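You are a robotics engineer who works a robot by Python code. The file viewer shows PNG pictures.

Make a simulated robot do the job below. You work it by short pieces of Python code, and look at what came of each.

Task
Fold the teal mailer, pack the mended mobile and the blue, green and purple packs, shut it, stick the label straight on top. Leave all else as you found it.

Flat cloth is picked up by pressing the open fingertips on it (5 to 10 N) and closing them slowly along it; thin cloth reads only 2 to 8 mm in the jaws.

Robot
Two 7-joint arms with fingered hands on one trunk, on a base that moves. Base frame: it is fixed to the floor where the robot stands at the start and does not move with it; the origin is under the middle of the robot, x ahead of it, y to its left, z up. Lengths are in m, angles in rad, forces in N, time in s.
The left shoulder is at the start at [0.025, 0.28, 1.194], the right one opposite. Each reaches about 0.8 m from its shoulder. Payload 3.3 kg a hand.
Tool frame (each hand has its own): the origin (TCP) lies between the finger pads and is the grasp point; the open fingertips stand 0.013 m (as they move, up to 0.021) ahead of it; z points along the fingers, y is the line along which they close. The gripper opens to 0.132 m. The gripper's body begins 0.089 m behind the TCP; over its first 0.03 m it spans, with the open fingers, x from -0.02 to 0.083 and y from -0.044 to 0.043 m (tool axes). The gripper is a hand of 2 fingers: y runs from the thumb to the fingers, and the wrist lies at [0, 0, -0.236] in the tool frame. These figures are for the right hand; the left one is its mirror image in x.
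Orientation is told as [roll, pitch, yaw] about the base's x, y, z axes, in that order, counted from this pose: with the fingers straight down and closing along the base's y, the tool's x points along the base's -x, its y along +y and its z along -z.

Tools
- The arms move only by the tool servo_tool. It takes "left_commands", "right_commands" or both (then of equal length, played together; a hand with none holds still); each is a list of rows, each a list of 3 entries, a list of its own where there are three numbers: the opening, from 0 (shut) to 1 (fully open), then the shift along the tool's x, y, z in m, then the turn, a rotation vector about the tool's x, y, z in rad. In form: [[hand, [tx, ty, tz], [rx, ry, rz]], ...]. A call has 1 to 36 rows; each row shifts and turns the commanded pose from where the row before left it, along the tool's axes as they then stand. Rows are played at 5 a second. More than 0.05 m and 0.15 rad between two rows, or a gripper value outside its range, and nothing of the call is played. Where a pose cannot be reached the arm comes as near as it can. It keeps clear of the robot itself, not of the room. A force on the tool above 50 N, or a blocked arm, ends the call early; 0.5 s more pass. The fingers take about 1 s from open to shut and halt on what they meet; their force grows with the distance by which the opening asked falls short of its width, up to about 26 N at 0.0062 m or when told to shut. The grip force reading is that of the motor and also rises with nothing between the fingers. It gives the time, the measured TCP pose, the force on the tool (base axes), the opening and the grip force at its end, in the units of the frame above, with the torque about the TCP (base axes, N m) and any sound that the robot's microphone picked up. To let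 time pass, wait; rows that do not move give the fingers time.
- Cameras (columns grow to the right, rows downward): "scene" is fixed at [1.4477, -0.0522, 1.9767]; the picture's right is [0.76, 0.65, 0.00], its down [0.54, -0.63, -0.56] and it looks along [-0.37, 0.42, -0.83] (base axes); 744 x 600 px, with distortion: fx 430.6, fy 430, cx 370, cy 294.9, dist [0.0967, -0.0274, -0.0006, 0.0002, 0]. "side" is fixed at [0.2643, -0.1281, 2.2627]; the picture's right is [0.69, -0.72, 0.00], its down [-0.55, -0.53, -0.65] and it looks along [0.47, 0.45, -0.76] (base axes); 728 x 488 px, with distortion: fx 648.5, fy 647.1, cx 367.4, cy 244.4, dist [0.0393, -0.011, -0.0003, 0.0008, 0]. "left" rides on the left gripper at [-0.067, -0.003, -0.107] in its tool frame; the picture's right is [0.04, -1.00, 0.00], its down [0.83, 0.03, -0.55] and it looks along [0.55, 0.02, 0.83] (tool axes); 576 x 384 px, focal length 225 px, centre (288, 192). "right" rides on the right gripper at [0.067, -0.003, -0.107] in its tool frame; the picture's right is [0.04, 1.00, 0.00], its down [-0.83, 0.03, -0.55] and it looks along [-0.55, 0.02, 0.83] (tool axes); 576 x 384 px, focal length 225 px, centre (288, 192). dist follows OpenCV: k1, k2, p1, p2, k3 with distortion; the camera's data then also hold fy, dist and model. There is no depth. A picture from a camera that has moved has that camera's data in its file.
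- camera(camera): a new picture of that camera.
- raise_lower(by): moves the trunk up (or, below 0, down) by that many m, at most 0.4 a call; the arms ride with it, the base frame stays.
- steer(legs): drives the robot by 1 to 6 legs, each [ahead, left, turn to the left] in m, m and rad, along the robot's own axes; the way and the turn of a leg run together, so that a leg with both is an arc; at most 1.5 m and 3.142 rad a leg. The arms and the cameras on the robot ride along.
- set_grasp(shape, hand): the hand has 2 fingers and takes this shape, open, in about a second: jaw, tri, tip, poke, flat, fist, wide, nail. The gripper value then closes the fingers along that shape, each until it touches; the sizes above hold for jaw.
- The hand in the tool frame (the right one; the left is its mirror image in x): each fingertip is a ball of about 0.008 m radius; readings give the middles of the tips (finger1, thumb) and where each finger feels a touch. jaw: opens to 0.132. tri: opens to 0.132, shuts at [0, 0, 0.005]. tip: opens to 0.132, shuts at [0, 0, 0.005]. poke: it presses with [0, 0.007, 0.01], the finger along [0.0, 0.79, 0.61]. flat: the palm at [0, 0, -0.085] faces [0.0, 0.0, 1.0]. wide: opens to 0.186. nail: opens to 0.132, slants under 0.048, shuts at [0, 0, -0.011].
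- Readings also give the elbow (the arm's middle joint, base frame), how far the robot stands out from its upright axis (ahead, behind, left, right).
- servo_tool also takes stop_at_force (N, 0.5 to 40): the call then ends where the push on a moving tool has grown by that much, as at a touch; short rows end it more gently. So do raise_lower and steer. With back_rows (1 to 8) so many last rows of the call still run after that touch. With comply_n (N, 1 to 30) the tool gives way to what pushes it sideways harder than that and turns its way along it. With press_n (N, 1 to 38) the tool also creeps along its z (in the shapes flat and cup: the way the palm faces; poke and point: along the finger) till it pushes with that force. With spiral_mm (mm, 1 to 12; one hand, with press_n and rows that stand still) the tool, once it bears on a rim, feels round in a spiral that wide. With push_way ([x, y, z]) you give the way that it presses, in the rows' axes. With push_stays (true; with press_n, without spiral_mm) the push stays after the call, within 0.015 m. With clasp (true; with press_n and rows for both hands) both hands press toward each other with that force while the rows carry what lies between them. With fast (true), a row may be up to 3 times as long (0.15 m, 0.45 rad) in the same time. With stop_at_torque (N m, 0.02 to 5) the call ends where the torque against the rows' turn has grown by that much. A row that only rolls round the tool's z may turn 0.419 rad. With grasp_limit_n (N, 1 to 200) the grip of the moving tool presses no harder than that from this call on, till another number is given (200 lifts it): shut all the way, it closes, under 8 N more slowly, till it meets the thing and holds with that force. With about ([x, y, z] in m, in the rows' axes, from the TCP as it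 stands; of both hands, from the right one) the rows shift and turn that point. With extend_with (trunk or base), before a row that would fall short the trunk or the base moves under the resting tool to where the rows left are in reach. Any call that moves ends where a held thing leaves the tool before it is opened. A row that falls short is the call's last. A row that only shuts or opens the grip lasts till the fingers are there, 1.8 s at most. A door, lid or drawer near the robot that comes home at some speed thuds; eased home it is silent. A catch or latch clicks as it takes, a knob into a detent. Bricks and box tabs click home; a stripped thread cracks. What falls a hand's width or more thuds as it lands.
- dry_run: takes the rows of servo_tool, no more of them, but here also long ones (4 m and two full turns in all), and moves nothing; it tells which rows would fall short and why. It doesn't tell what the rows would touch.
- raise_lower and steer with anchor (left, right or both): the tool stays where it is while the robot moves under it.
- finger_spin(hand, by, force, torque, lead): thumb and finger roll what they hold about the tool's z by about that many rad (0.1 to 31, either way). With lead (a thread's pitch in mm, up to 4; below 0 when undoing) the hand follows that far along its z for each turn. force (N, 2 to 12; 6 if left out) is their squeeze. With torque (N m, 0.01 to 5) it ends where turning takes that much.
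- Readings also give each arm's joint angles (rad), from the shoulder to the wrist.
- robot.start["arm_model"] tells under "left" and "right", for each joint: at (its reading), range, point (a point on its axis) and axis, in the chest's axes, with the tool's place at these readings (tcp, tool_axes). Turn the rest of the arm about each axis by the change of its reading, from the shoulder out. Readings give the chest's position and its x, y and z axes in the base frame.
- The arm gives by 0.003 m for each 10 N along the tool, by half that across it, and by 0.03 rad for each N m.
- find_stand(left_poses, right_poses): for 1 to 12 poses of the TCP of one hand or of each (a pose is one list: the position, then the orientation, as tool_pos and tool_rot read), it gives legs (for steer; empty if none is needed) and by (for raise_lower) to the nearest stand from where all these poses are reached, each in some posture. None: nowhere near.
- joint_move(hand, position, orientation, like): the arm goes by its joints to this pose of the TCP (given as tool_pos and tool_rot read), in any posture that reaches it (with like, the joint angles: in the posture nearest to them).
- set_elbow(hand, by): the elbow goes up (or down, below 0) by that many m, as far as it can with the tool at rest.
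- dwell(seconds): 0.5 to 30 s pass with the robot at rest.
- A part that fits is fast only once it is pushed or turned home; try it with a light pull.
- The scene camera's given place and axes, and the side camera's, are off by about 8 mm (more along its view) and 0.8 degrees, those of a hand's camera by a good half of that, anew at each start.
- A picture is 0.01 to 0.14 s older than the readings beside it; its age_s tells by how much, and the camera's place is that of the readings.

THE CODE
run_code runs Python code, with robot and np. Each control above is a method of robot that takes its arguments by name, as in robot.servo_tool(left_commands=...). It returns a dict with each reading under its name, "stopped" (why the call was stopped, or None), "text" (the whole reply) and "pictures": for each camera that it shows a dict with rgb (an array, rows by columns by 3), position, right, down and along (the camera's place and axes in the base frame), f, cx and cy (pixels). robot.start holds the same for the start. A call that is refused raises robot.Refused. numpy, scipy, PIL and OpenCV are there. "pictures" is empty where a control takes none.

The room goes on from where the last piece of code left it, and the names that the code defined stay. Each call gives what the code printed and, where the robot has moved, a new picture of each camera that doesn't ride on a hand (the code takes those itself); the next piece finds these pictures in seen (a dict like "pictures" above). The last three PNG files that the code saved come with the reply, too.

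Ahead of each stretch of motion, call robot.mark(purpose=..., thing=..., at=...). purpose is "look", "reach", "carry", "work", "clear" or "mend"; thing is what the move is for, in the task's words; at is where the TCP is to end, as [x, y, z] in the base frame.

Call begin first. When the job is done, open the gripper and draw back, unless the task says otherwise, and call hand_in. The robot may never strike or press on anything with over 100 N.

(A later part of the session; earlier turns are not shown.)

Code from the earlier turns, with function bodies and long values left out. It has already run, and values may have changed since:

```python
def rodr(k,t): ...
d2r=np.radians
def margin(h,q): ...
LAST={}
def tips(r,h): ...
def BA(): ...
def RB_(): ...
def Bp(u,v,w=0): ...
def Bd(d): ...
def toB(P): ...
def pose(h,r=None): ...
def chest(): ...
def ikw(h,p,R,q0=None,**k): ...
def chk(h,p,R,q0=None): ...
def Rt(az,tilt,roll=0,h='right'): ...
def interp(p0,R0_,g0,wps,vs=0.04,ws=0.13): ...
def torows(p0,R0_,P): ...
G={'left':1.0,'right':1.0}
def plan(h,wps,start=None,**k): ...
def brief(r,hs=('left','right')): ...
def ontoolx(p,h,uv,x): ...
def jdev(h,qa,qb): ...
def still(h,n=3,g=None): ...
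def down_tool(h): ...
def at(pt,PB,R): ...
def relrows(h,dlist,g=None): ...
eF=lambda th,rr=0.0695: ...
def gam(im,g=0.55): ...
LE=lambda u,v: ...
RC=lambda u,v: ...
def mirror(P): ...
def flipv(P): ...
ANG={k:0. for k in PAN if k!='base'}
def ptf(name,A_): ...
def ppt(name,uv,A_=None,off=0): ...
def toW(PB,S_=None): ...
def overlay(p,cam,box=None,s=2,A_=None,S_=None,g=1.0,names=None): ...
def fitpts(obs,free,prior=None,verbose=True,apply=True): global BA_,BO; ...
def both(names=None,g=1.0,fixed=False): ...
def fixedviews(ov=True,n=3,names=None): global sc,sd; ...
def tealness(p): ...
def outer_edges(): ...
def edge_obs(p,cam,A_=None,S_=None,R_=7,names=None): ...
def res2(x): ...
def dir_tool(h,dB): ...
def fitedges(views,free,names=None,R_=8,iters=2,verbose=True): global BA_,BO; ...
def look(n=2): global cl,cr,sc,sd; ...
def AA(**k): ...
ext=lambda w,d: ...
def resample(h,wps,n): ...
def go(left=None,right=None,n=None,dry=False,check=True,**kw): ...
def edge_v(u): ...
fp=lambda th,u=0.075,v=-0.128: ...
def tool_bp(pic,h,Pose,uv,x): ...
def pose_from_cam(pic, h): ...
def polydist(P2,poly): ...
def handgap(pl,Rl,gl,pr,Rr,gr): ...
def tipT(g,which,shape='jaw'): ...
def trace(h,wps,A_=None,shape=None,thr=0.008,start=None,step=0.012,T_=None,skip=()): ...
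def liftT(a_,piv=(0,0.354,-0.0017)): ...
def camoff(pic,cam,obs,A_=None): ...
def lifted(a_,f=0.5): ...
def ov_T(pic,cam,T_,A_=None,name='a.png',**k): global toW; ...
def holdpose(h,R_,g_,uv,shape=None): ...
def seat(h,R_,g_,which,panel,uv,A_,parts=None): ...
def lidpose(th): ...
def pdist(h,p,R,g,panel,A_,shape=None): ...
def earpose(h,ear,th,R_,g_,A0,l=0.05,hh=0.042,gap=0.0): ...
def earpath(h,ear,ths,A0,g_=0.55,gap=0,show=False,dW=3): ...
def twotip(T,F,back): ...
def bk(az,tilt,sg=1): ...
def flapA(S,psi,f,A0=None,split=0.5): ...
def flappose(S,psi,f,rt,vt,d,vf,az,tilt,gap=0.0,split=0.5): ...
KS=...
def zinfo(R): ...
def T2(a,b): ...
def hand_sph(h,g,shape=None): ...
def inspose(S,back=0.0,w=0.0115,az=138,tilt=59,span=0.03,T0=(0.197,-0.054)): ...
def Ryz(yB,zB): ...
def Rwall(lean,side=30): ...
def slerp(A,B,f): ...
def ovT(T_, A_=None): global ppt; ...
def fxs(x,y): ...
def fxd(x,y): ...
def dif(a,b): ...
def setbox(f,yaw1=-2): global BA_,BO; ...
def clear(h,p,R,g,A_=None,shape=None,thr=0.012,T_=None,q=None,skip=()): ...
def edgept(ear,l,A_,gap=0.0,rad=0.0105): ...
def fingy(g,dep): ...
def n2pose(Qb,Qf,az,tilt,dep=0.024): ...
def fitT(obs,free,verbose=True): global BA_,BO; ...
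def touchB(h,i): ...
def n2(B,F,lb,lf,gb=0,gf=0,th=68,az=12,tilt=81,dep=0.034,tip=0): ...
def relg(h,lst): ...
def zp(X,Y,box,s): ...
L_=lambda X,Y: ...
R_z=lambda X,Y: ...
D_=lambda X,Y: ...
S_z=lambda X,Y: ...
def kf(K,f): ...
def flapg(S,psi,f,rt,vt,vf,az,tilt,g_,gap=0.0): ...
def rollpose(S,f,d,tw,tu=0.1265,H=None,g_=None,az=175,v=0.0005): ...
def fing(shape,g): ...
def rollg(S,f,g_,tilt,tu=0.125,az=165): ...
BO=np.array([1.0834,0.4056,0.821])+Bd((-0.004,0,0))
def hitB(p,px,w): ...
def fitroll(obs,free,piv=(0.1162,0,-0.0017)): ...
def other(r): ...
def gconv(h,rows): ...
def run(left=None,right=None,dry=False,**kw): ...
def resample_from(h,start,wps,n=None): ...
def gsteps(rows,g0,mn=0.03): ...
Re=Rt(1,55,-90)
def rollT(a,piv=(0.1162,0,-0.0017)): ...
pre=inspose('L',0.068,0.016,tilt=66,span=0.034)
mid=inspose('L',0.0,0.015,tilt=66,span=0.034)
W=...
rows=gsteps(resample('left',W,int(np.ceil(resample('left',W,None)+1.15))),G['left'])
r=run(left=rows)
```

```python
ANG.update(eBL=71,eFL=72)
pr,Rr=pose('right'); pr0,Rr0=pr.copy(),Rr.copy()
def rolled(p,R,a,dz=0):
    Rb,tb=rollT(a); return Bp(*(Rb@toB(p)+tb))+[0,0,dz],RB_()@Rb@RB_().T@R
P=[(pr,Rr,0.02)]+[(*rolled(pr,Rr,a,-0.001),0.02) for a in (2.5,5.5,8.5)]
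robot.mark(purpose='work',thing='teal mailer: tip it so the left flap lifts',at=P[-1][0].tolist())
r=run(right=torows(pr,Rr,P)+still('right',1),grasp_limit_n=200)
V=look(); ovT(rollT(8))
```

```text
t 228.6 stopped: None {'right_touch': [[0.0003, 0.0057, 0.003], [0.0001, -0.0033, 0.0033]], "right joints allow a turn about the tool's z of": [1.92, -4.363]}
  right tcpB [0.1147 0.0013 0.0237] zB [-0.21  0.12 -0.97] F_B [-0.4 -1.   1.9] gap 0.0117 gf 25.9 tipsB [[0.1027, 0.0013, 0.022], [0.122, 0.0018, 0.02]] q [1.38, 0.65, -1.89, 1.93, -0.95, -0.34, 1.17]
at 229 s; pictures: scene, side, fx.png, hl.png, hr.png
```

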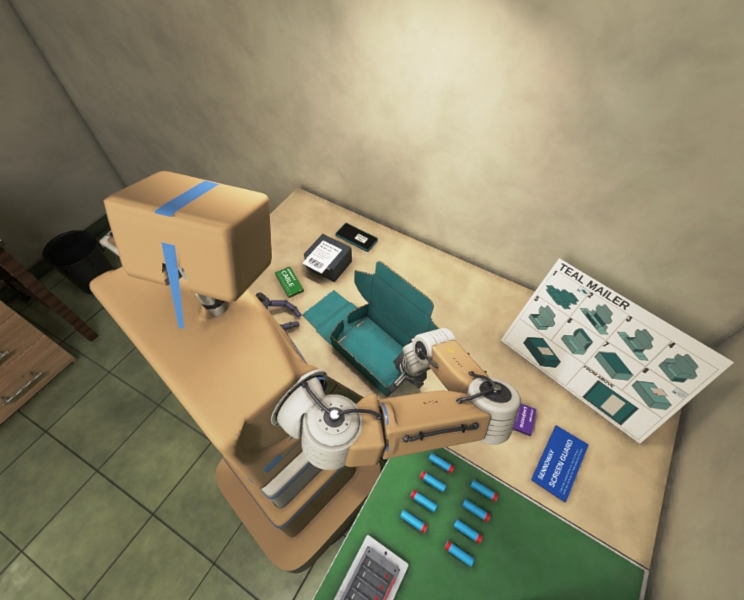

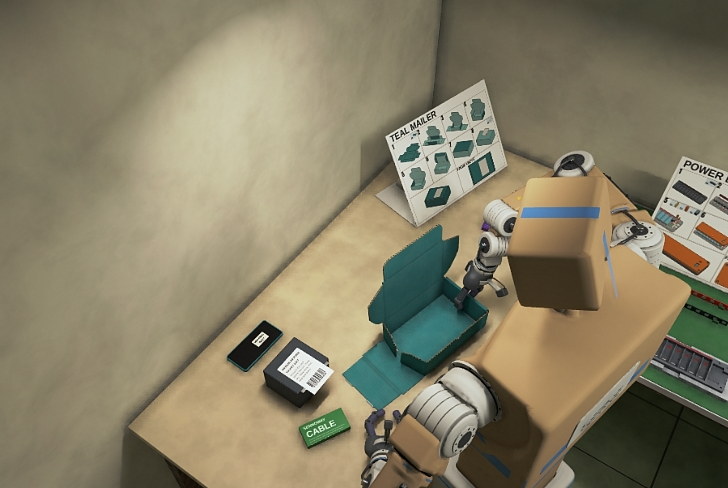

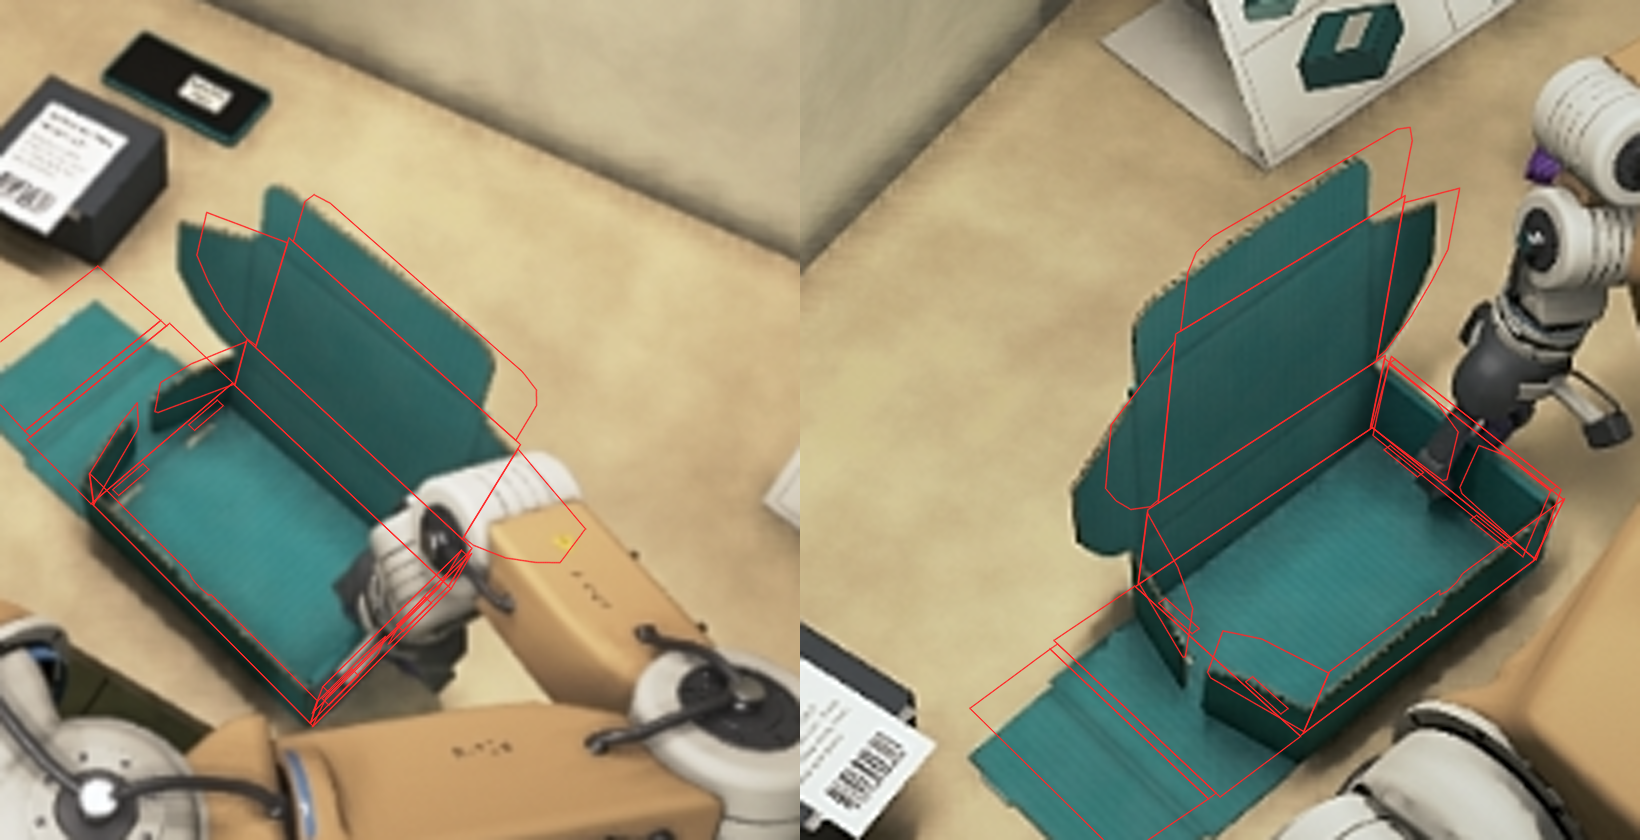

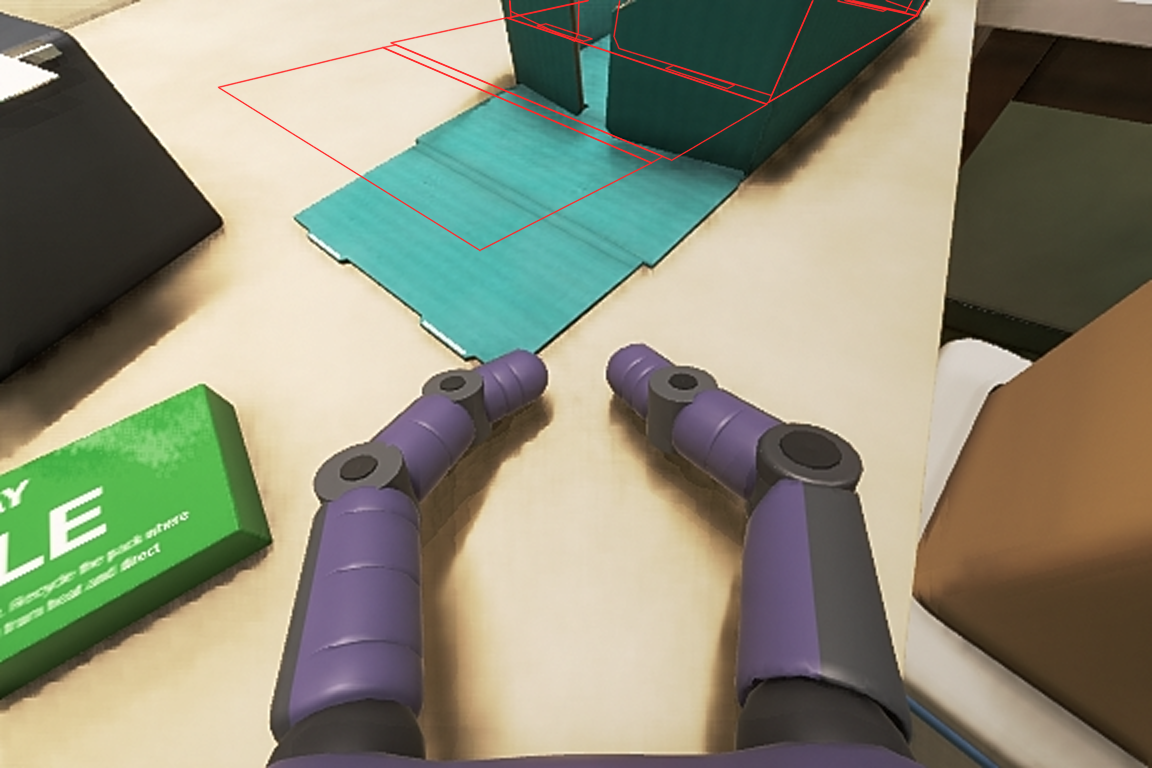

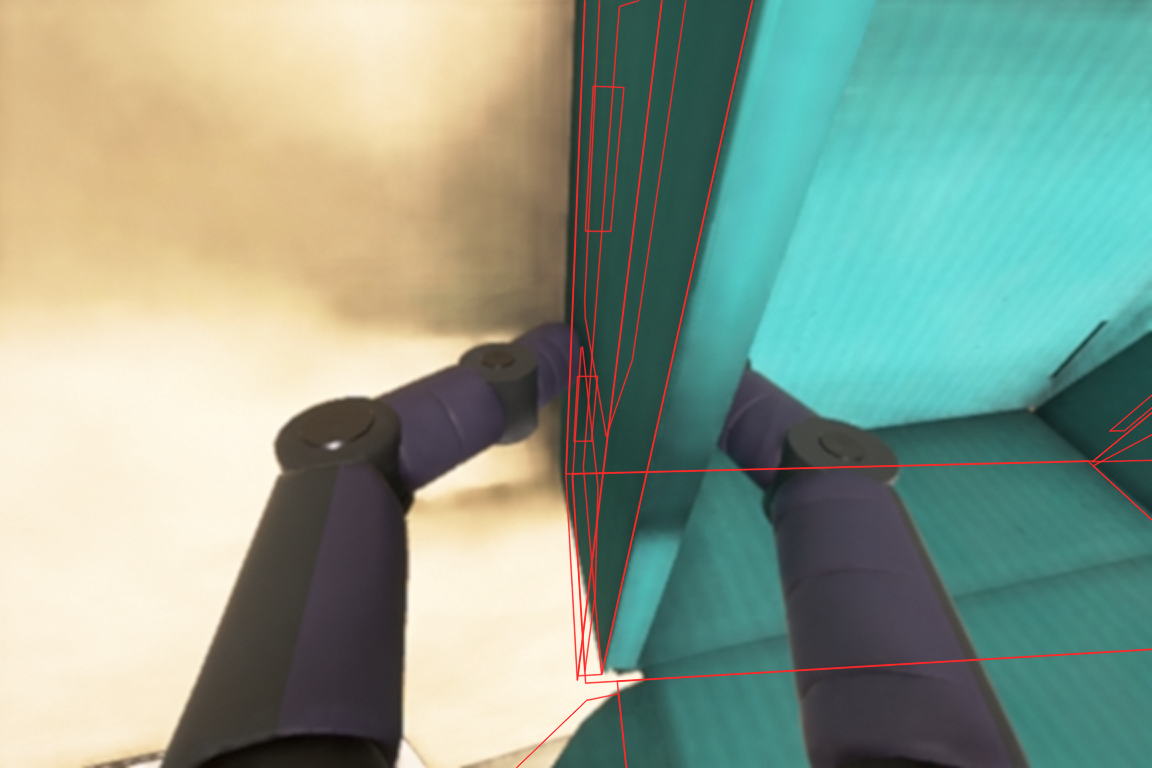

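```python
pr,Rr=pose('right'); BO=BO+Bd((0.001,0,0))
def turnv(p,R,a,du=0,dz=0,c=None):
    Rw=RB_()@rodr(np.array([0,1.,0]),d2r(a))@RB_().T; c=p+R[:,2]*0.003 if c is None else c
    return c+Rw@(p-c)+Bd((du,0,dz)),Rw@R
for a in (6,8,10,12,14):
    p,R=turnv(pr,Rr,a); nm,C,rad=hand_sph('right',0.02); B_=toB(p+C@R.T); i=[k for k,n in enumerate(nm) if n in('f1','f2')]
    print(a,zinfo(R),(np.hypot(B_[i,0]-0.1075,np.maximum(B_[i,2]-0.0715,0))-0.0015-rad[i]).min().round(4))
P=[(*turnv(pr,Rr,a,du),0.02) for a,du in ((6,0),(12,0.0005),(16.5,0.002),(19,0.003))]
r=run(right=torows(pr,Rr,P)+still('right',1))
V=look(); ovT(rollT(8))
```

```text
6 az 158 tilt 19 -0.0008
8 az 160 tilt 21 -0.0016
10 az 161 tilt 23 -0.0024
12 az 163 tilt 24 -0.0031
14 az 164 tilt 26 -0.0039
t 229.8 stopped: None {'right_touch': [[-0.0002, 0.0073, 0.0031], [-0.0002, -0.0027, 0.0031]], "right joints allow a turn about the tool's z of": [2.269, -4.014]}
  right tcpB [0.1182 0.0007 0.0222] zB [-0.51  0.12 -0.85] F_B [-1.6 -0.3  2.7] gap 0.0116 gf 26.2 tipsB [[0.106, 0.001, 0.0246], [0.1239, 0.0012, 0.0164]] q [1.25, 0.92, -1.87, 1.86, -0.58, -0.07, 0.8]
at 230 s; pictures: scene, side, fx.png, hl.png, hr.png
```

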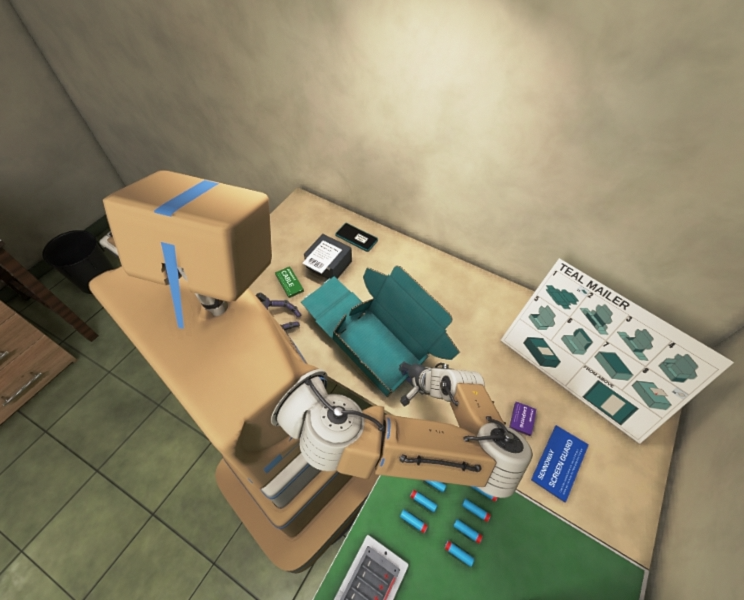

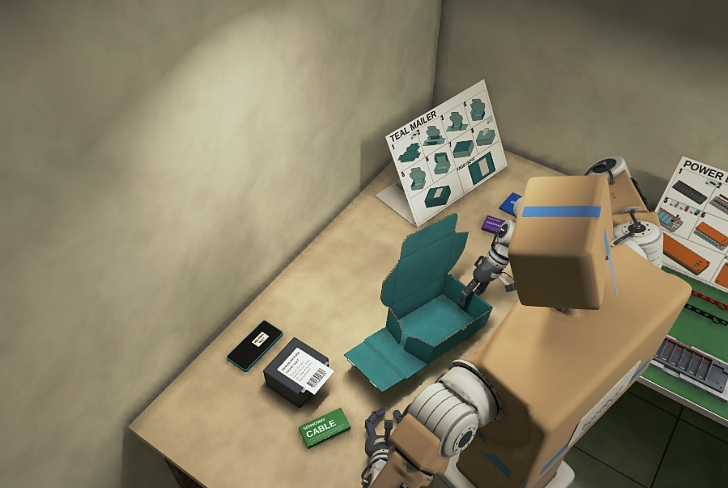

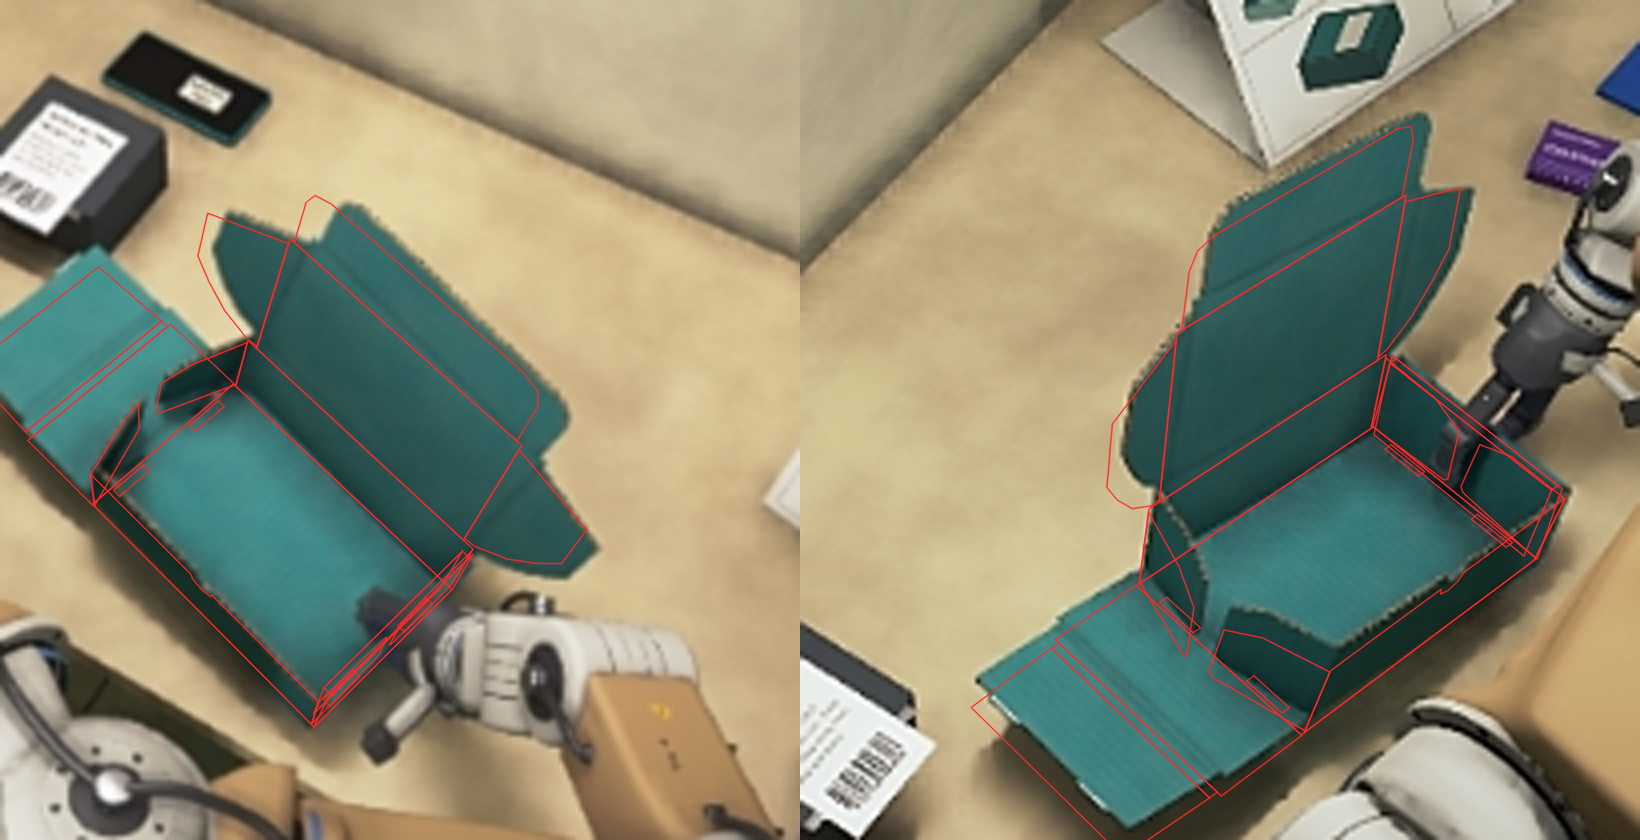

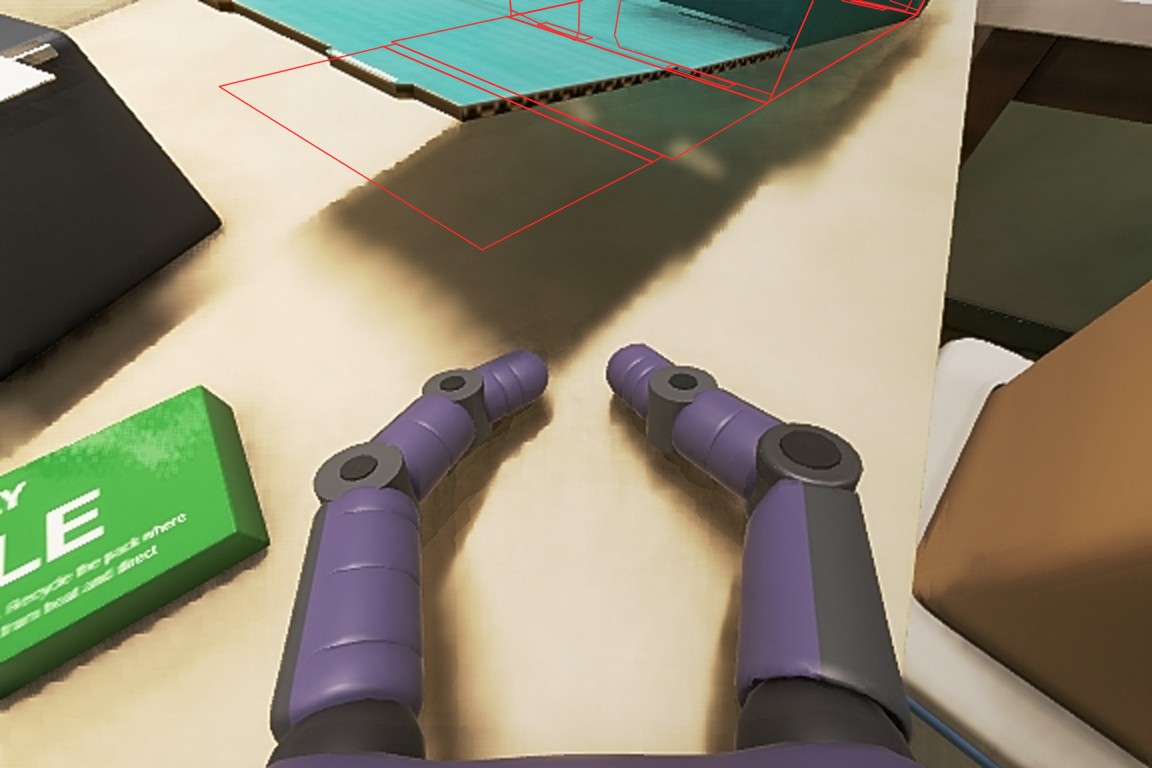

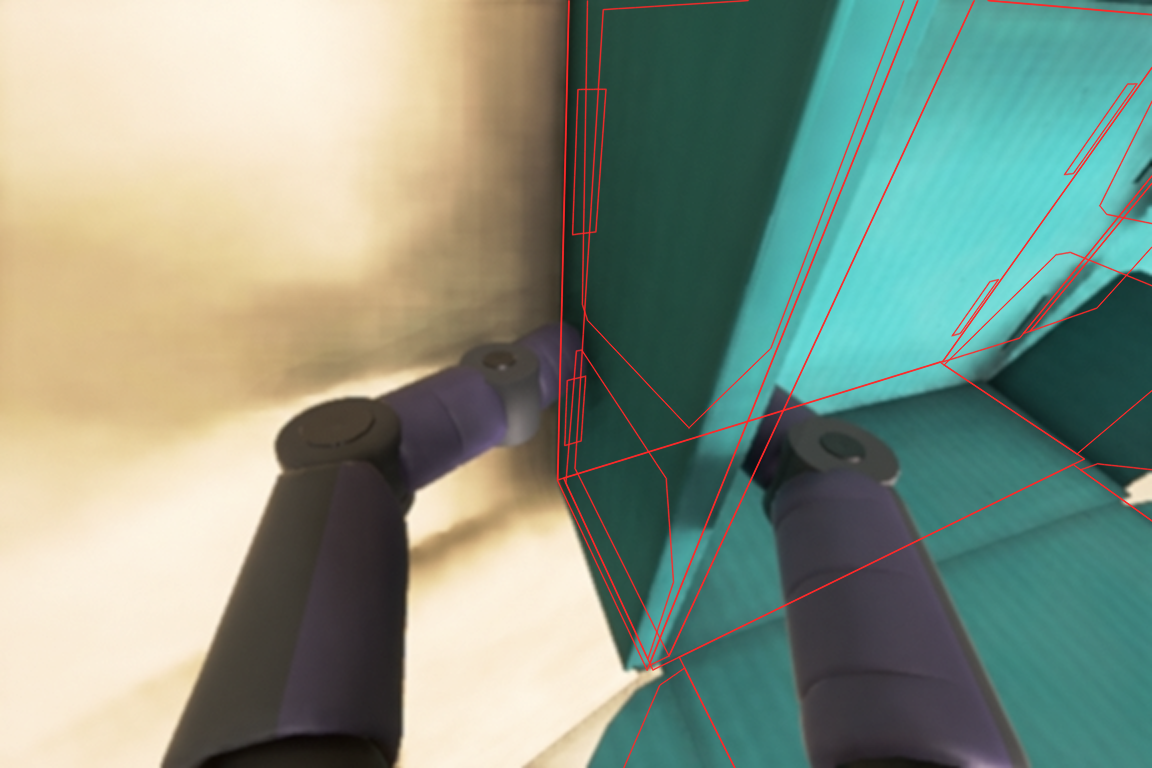

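```python
K0=(21,0,0.068,-0.050,0.033,-0.008,135,66,0.003); w0=flappose('L',*K0); w0=(w0[0]+[0,0,0.002],w0[1],w0[2])
print(toB(w0[0]),zinfo(w0[1]),w0[2])
trace('left',[w0],T_=rollT(12.5),thr=0.02)
robot.mark(purpose='reach',thing='teal mailer: under the left side flap',at=w0[0].tolist())
rows=gsteps(resample('left',[w0],4),G['left']); r=run(left=rows)
pr,Rr=pose('right')
P=[(*turnv(pr,Rr,-a,-du),0.02) for a,du in ((6,0.002),(12,0.004),(16,0.005))]
robot.mark(purpose='work',thing='teal mailer: set it down with the flap on the left fingers',at=P[-1][0].tolist())
r=run(right=torows(pr,Rr,P))
ANG.update(oL=15); V=look(); both(); fixedviews(True); print(LAST['left_force'],LAST['left_touch'])
```

```text
[-0.2051 -0.0325  0.0247] az 49 tilt 66 0.3244457079131357
left n 7 margin 0.54 err 0.0 {'ftip-table': (8, 0), 'f0-table': (11, 0), 'f1-table': (15, 0), 'ttip-table': (7, 0), 't0-table': (10, 0), 't1-table': (14, 0), 'f2-iL': (17, 6), 'palm-iL': (18, 6)}
t 231.1 stopped: None {'right_touch': [[0.0002, 0.0071, 0.0025], [0.0, -0.0031, 0.004]], "left joints allow a turn about the tool's z of": [4.887, -1.396]}
  left tcpB [-0.2027 -0.0329  0.0256] zB [ 0.6   0.7  -0.39] F_B [0.1 0.  0. ] gap 0.0425 gf 0.2 tipsB [[-0.2194, -0.0088, 0.029], [-0.1791, -0.0505, 0.017]] q [-0.03, 0.81, -1.19, 1.97, 0.45, -0.18, 1.75]
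t 232.2 stopped: None {'right_touch': [[0.0003, 0.0048, 0.0022], [0.0002, -0.0044, 0.0036]], "right joints allow a turn about the tool's z of": [1.92, -4.189]}
  right tcpB [0.1137 0.0011 0.024 ] zB [-0.26  0.12 -0.96] F_B [1.8 0.4 2.3] gap 0.0107 gf 25.7 tipsB [[0.1029, 0.0012, 0.0243], [0.1223, 0.0018, 0.0186]] q [1.4, 0.71, -1.92, 1.94, -0.87, -0.3, 1.12]
[-0.8, -1.2, 0.1] None
at 232 s; pictures: scene, side, hl.png, hr.png, fx.png
```

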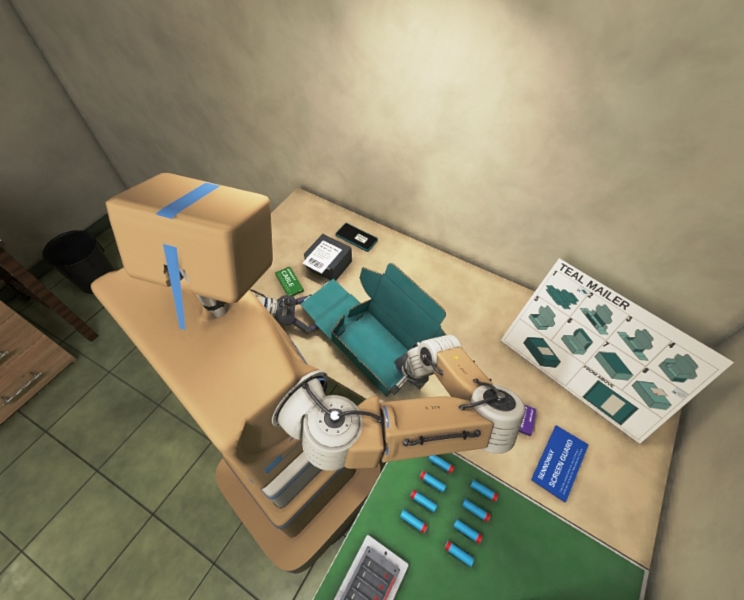

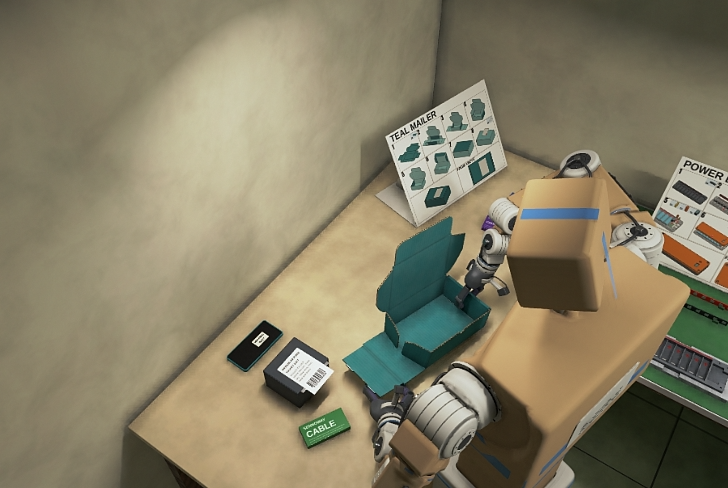

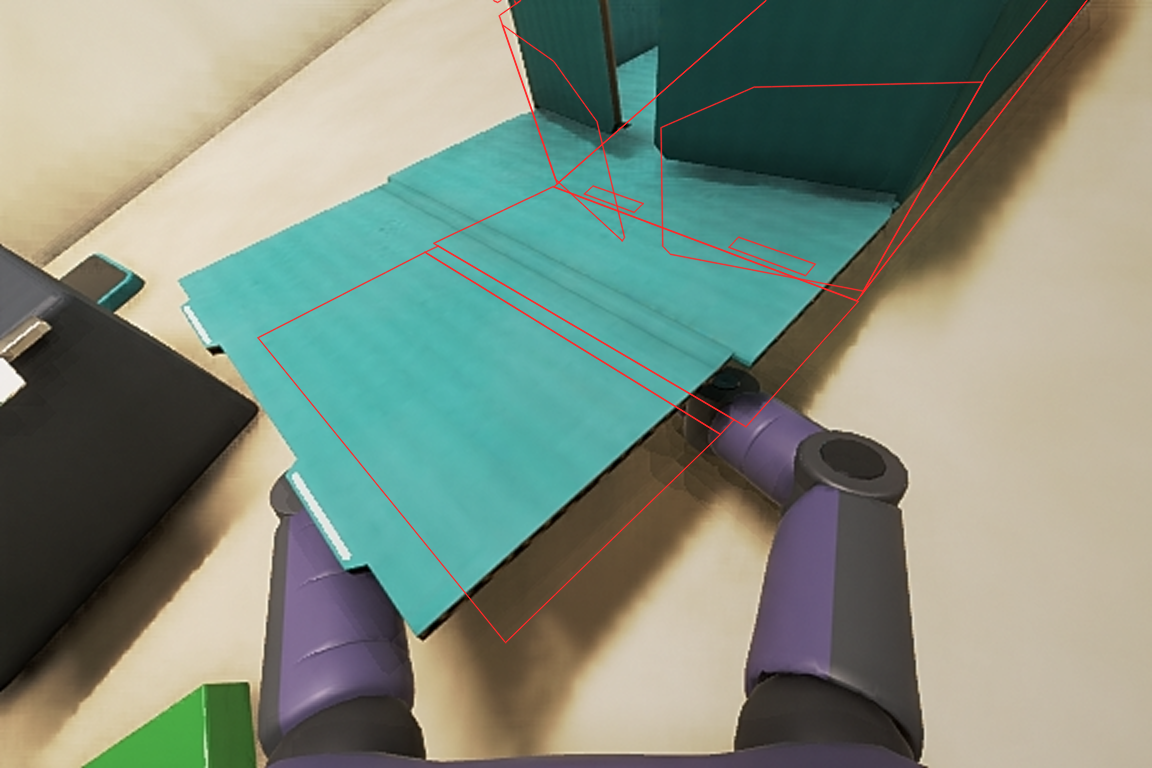

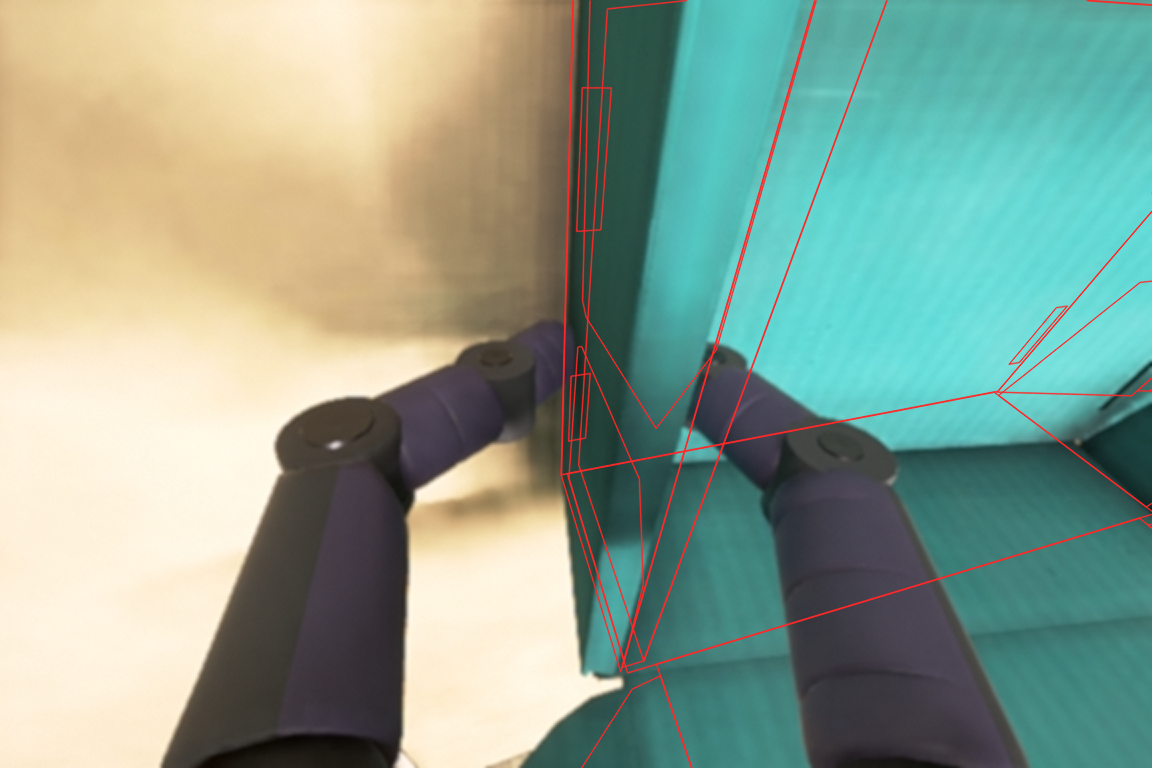

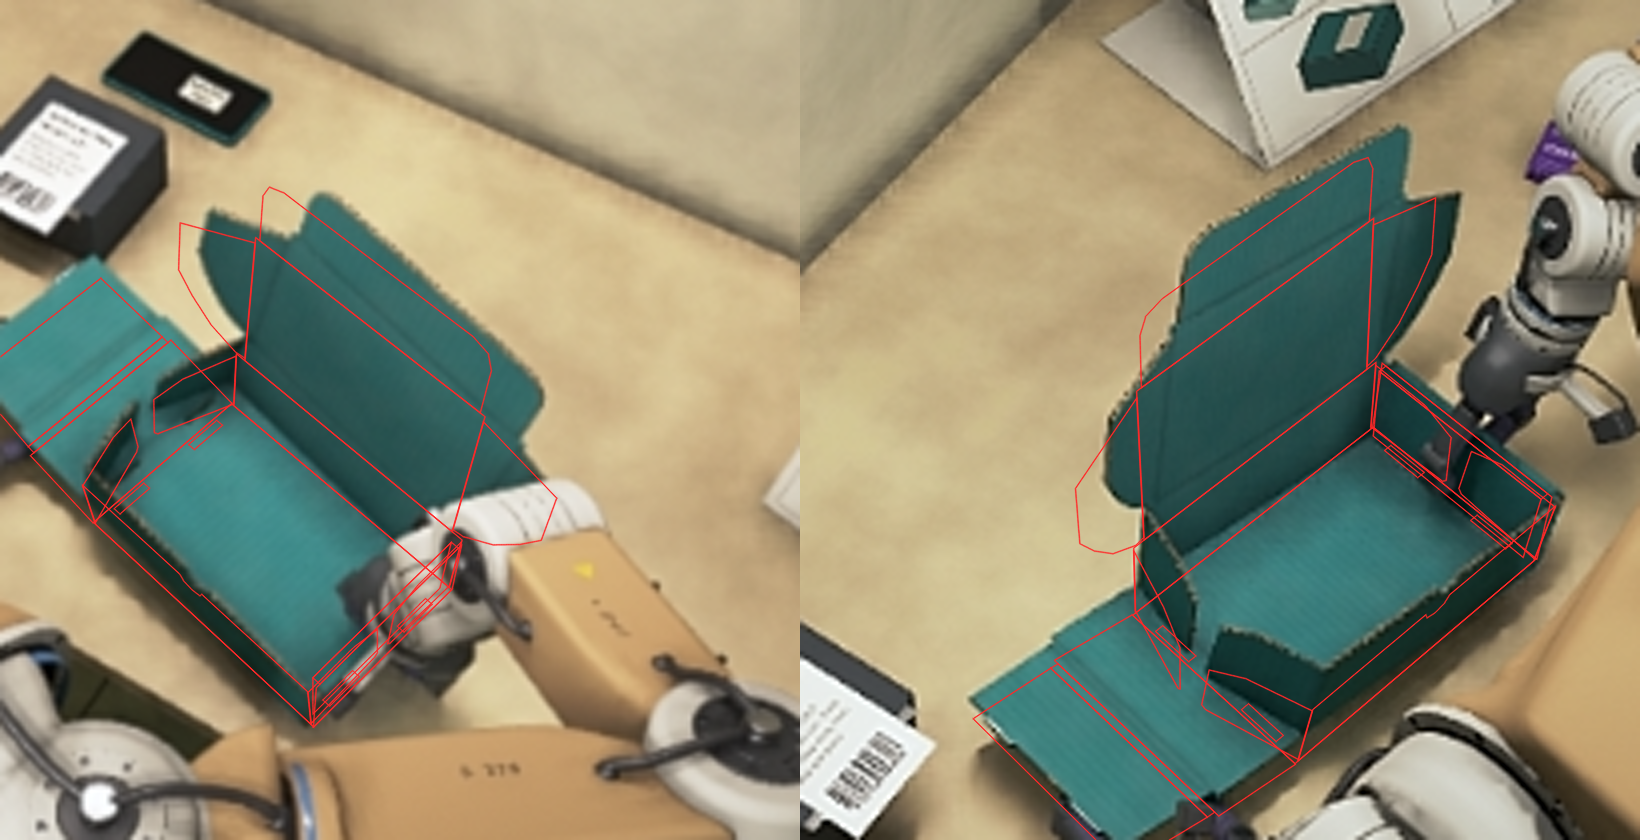

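```python
robot.mark(purpose='clear',thing='teal mailer: let go of the right wall',at=(pose('right')[0]+[0.01,0,0.07]).tolist())
r=run(right=still('right',2,0.24)); print(r.get('right_touch'),r['right_fingertips'],other(r))
V=look(); ANG.update(oL=3); ovT(rollT(7))
```

```text
t 233.5 stopped: None {'left_mean force': [-0.11, 0.04, -0.23], 'right_mean force': [0.64, 0.06, 1.52], "right joints allow a turn about the tool's z of": [1.92, -4.189]}
  right tcpB [0.1143 0.0001 0.0221] zB [-0.26  0.12 -0.96] F_B [-0.5 -0.8  1.4] gap 0.0319 gf 0.0 tipsB [[0.0896, 0.0014, 0.0239], [0.1358, 0.0007, 0.011]] q [1.39, 0.7, -1.92, 1.94, -0.87, -0.31, 1.12]
None [[-0.0005, 0.0244, 0.0048], [0.0, -0.0236, 0.0052]] []
at 234 s; pictures: scene, side, fx.png, hl.png, hr.png
```

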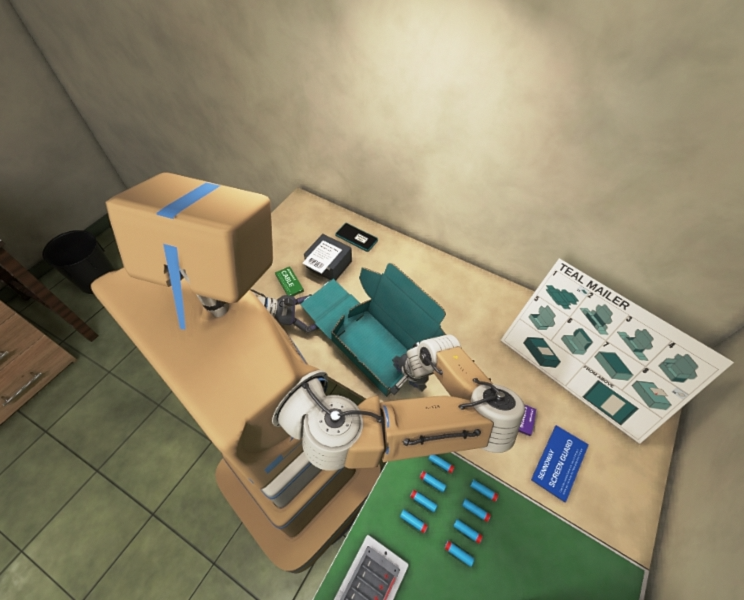

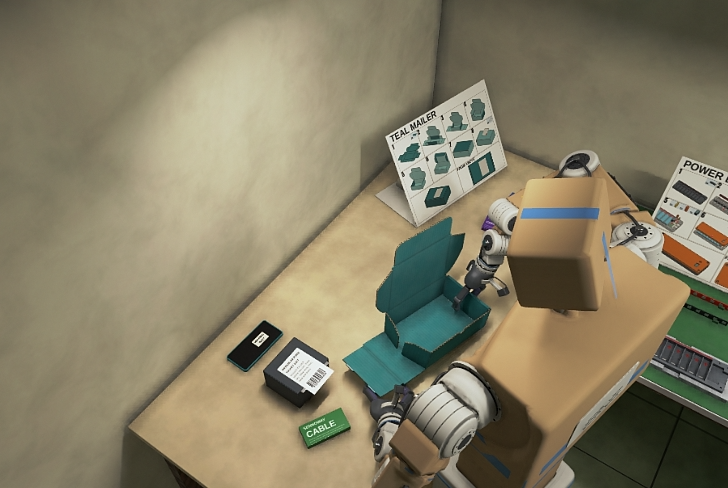

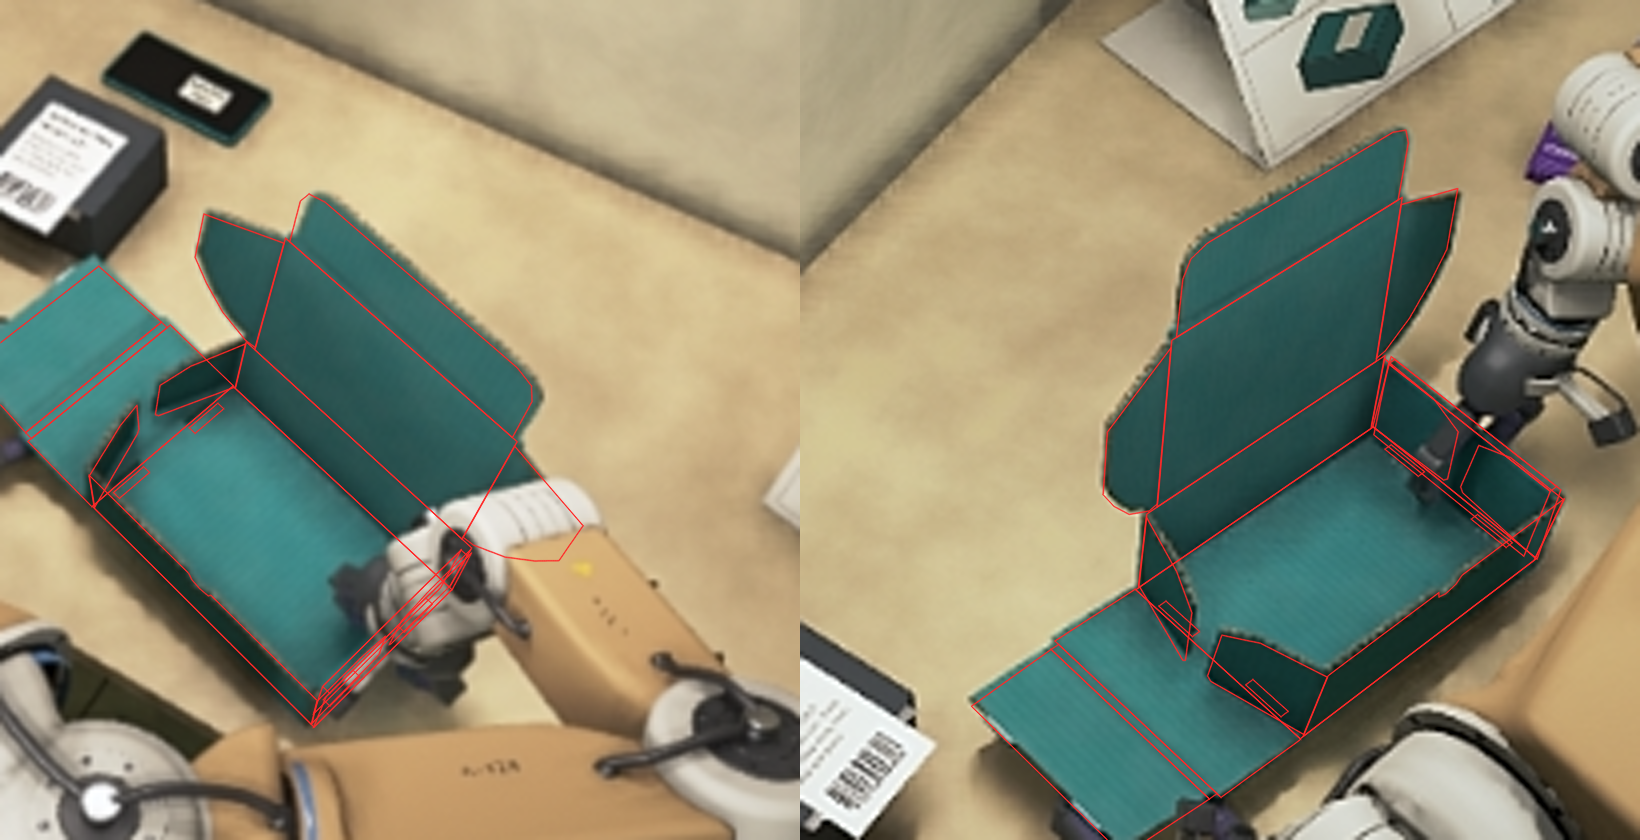

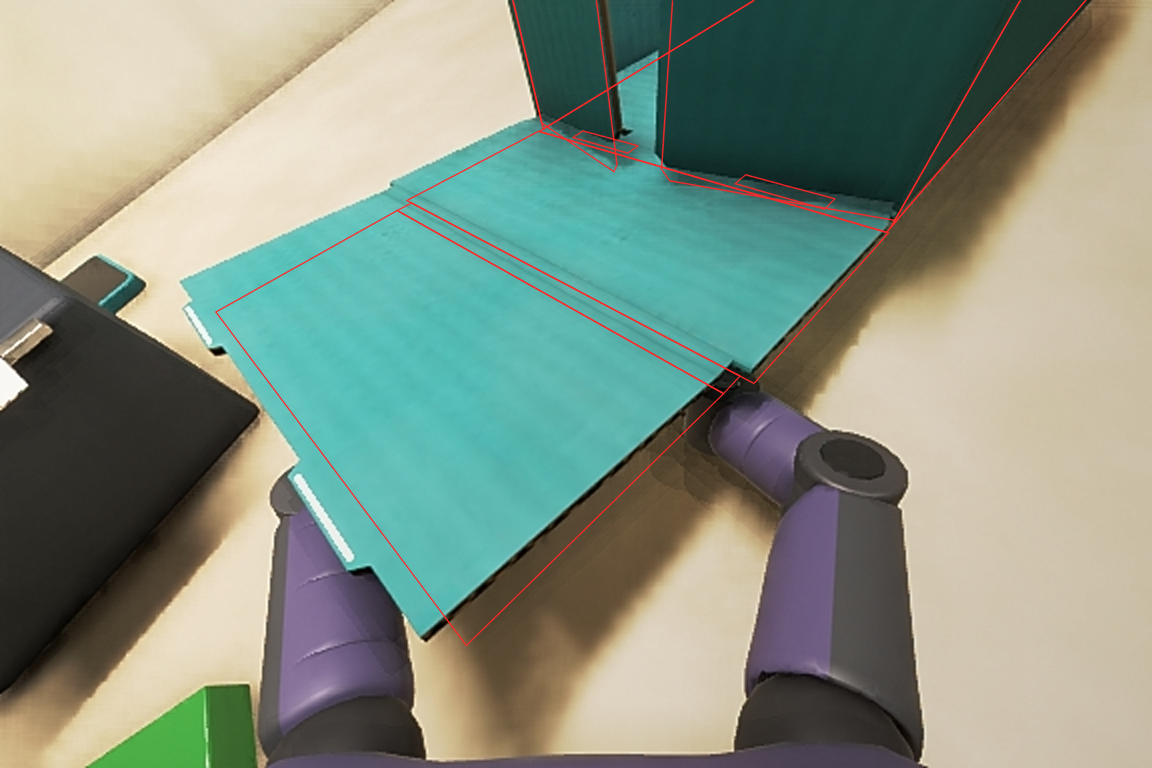

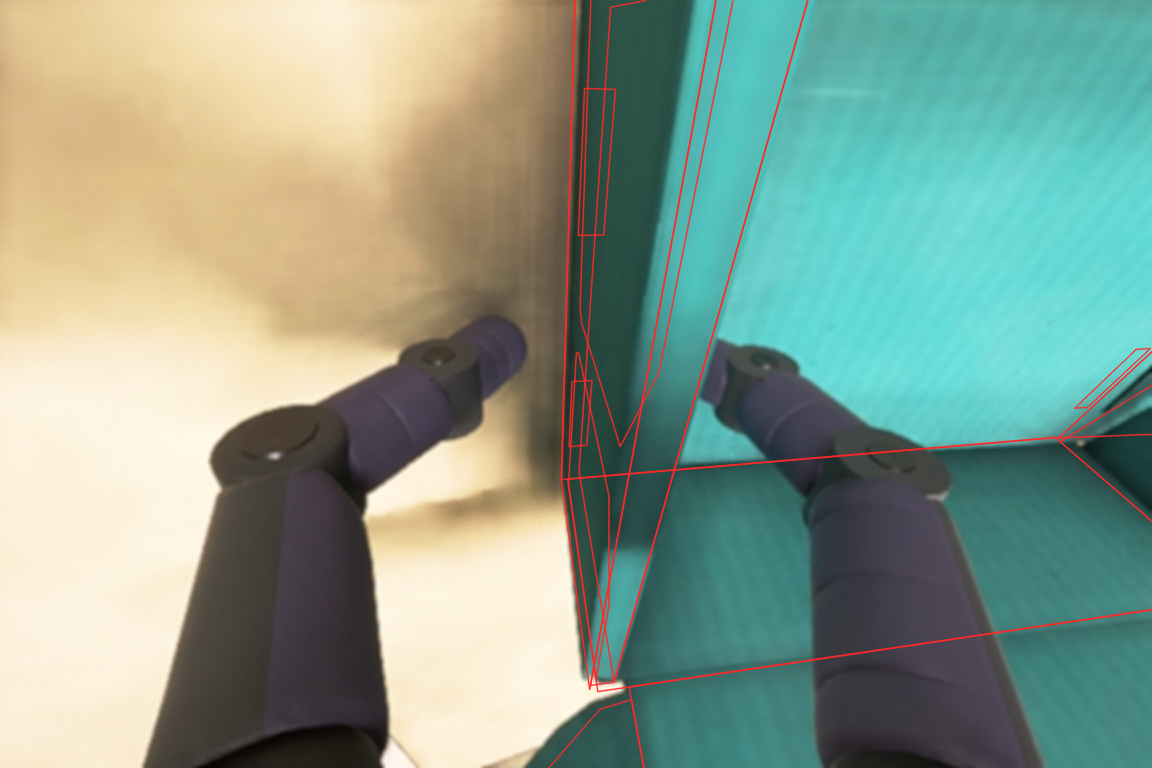

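```python
pr,Rr=pose('right'); Rh=Rt(174,28,90); print((RB_().T@Rh).round(2))
ph,_=holdpose('right',Rh,0.0,(0.008,0.0)); print(toB(ph))
W=[(Bp(0.1195,0,0.062),Rr,0.24),(Bp(0.122,-0.002,0.100),slerp(Rr,Rh,0.12),0.24),(Bp(0.075,-0.003,0.108),slerp(Rr,Rh,0.55),0.0),(Bp(0.025,-0.002,0.075),slerp(Rr,Rh,0.9),0.0),(ph+Bd((0.002,0,0.024)),Rh,0.0)]
trace('right',W,T_=rollT(7.5),thr=0.014)
q,e=ikw('right',ph,Rh,np.array(LAST['right_joint angles'])); print(q.round(2),margin('right',q),clear('right',ph,Rh,0.0,thr=0.02,q=q))
for k in KS[3:9]:
    w=flappose('L',*k); print(k[:2],handgap(*w,ph,Rh,0.0),pdist('right',ph,Rh,0.0,'iL',flapA('L',k[0],k[1])))
print(go(right=W,dry=True))
```

```text
[[-0.88  0.1  -0.47]
 [ 0.09  0.99  0.05]
 [ 0.47  0.   -0.88]]
[0.0112 0.0082 0.0134]
right n 30 margin 0.28 err 0.0 {'ttip-eFR': (13, 0), 'ttip-eBR': (13, 0), 'ttip-oR': (8, 5), 't0-oR': (12, 4), 'ftip-iR': (11, 0), 'f0-iR': (13, 0), 'ttip-table': (14, 0), 'ftip-sR': (12, 4), 'ttip-sR': (9, 5), 't0-sR': (13, 4), 'ttip-iR': (11, 10), 'ftip-base': (10, 29), 'ttip-base': (10, 29)}
[ 1.05  0.54 -1.5   1.69 -0.95 -0.24  2.59] 0.4124641870172203 {'ftip-base': 0, 'f0-base': 5, 'f1-base': 14, 'ttip-base': 0, 't0-base': 5, 't1-base': 14, 'ftip-table': 2, 'f0-table': 7, 'f1-table': 16, 'ttip-table': 2, 't0-table': 7, 't1-table': 16}
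[88.  5.] ('ftip', 'cam', 103) (np.float64(0.09796507682353002), 'cam')
[89. 25.] ('ftip', 'cam', 83) (np.float64(0.07058207525570719), 'cam')
[89. 45.] ('ftip', 'cam', 66) (np.float64(0.05040709742145413), 'cam')
[89. 70.] ('ftip', 'cam', 54) (np.float64(0.04399266200890047), 'cam')
[89. 90.] ('f1', 'cam', 51) (np.float64(0.0577979592992435), 'cam')
[ 89. 115.] ('f2', 'cam', 45) (np.float64(0.0544736747852665), 't1')
DRY 16 every row is in reach
right fingertips at the last pose, as now bent (base frame): [[1.094, 0.437, 0.854], [1.086, 0.39, 0.854]]
True
at 234 s; pictures: scene, side
```

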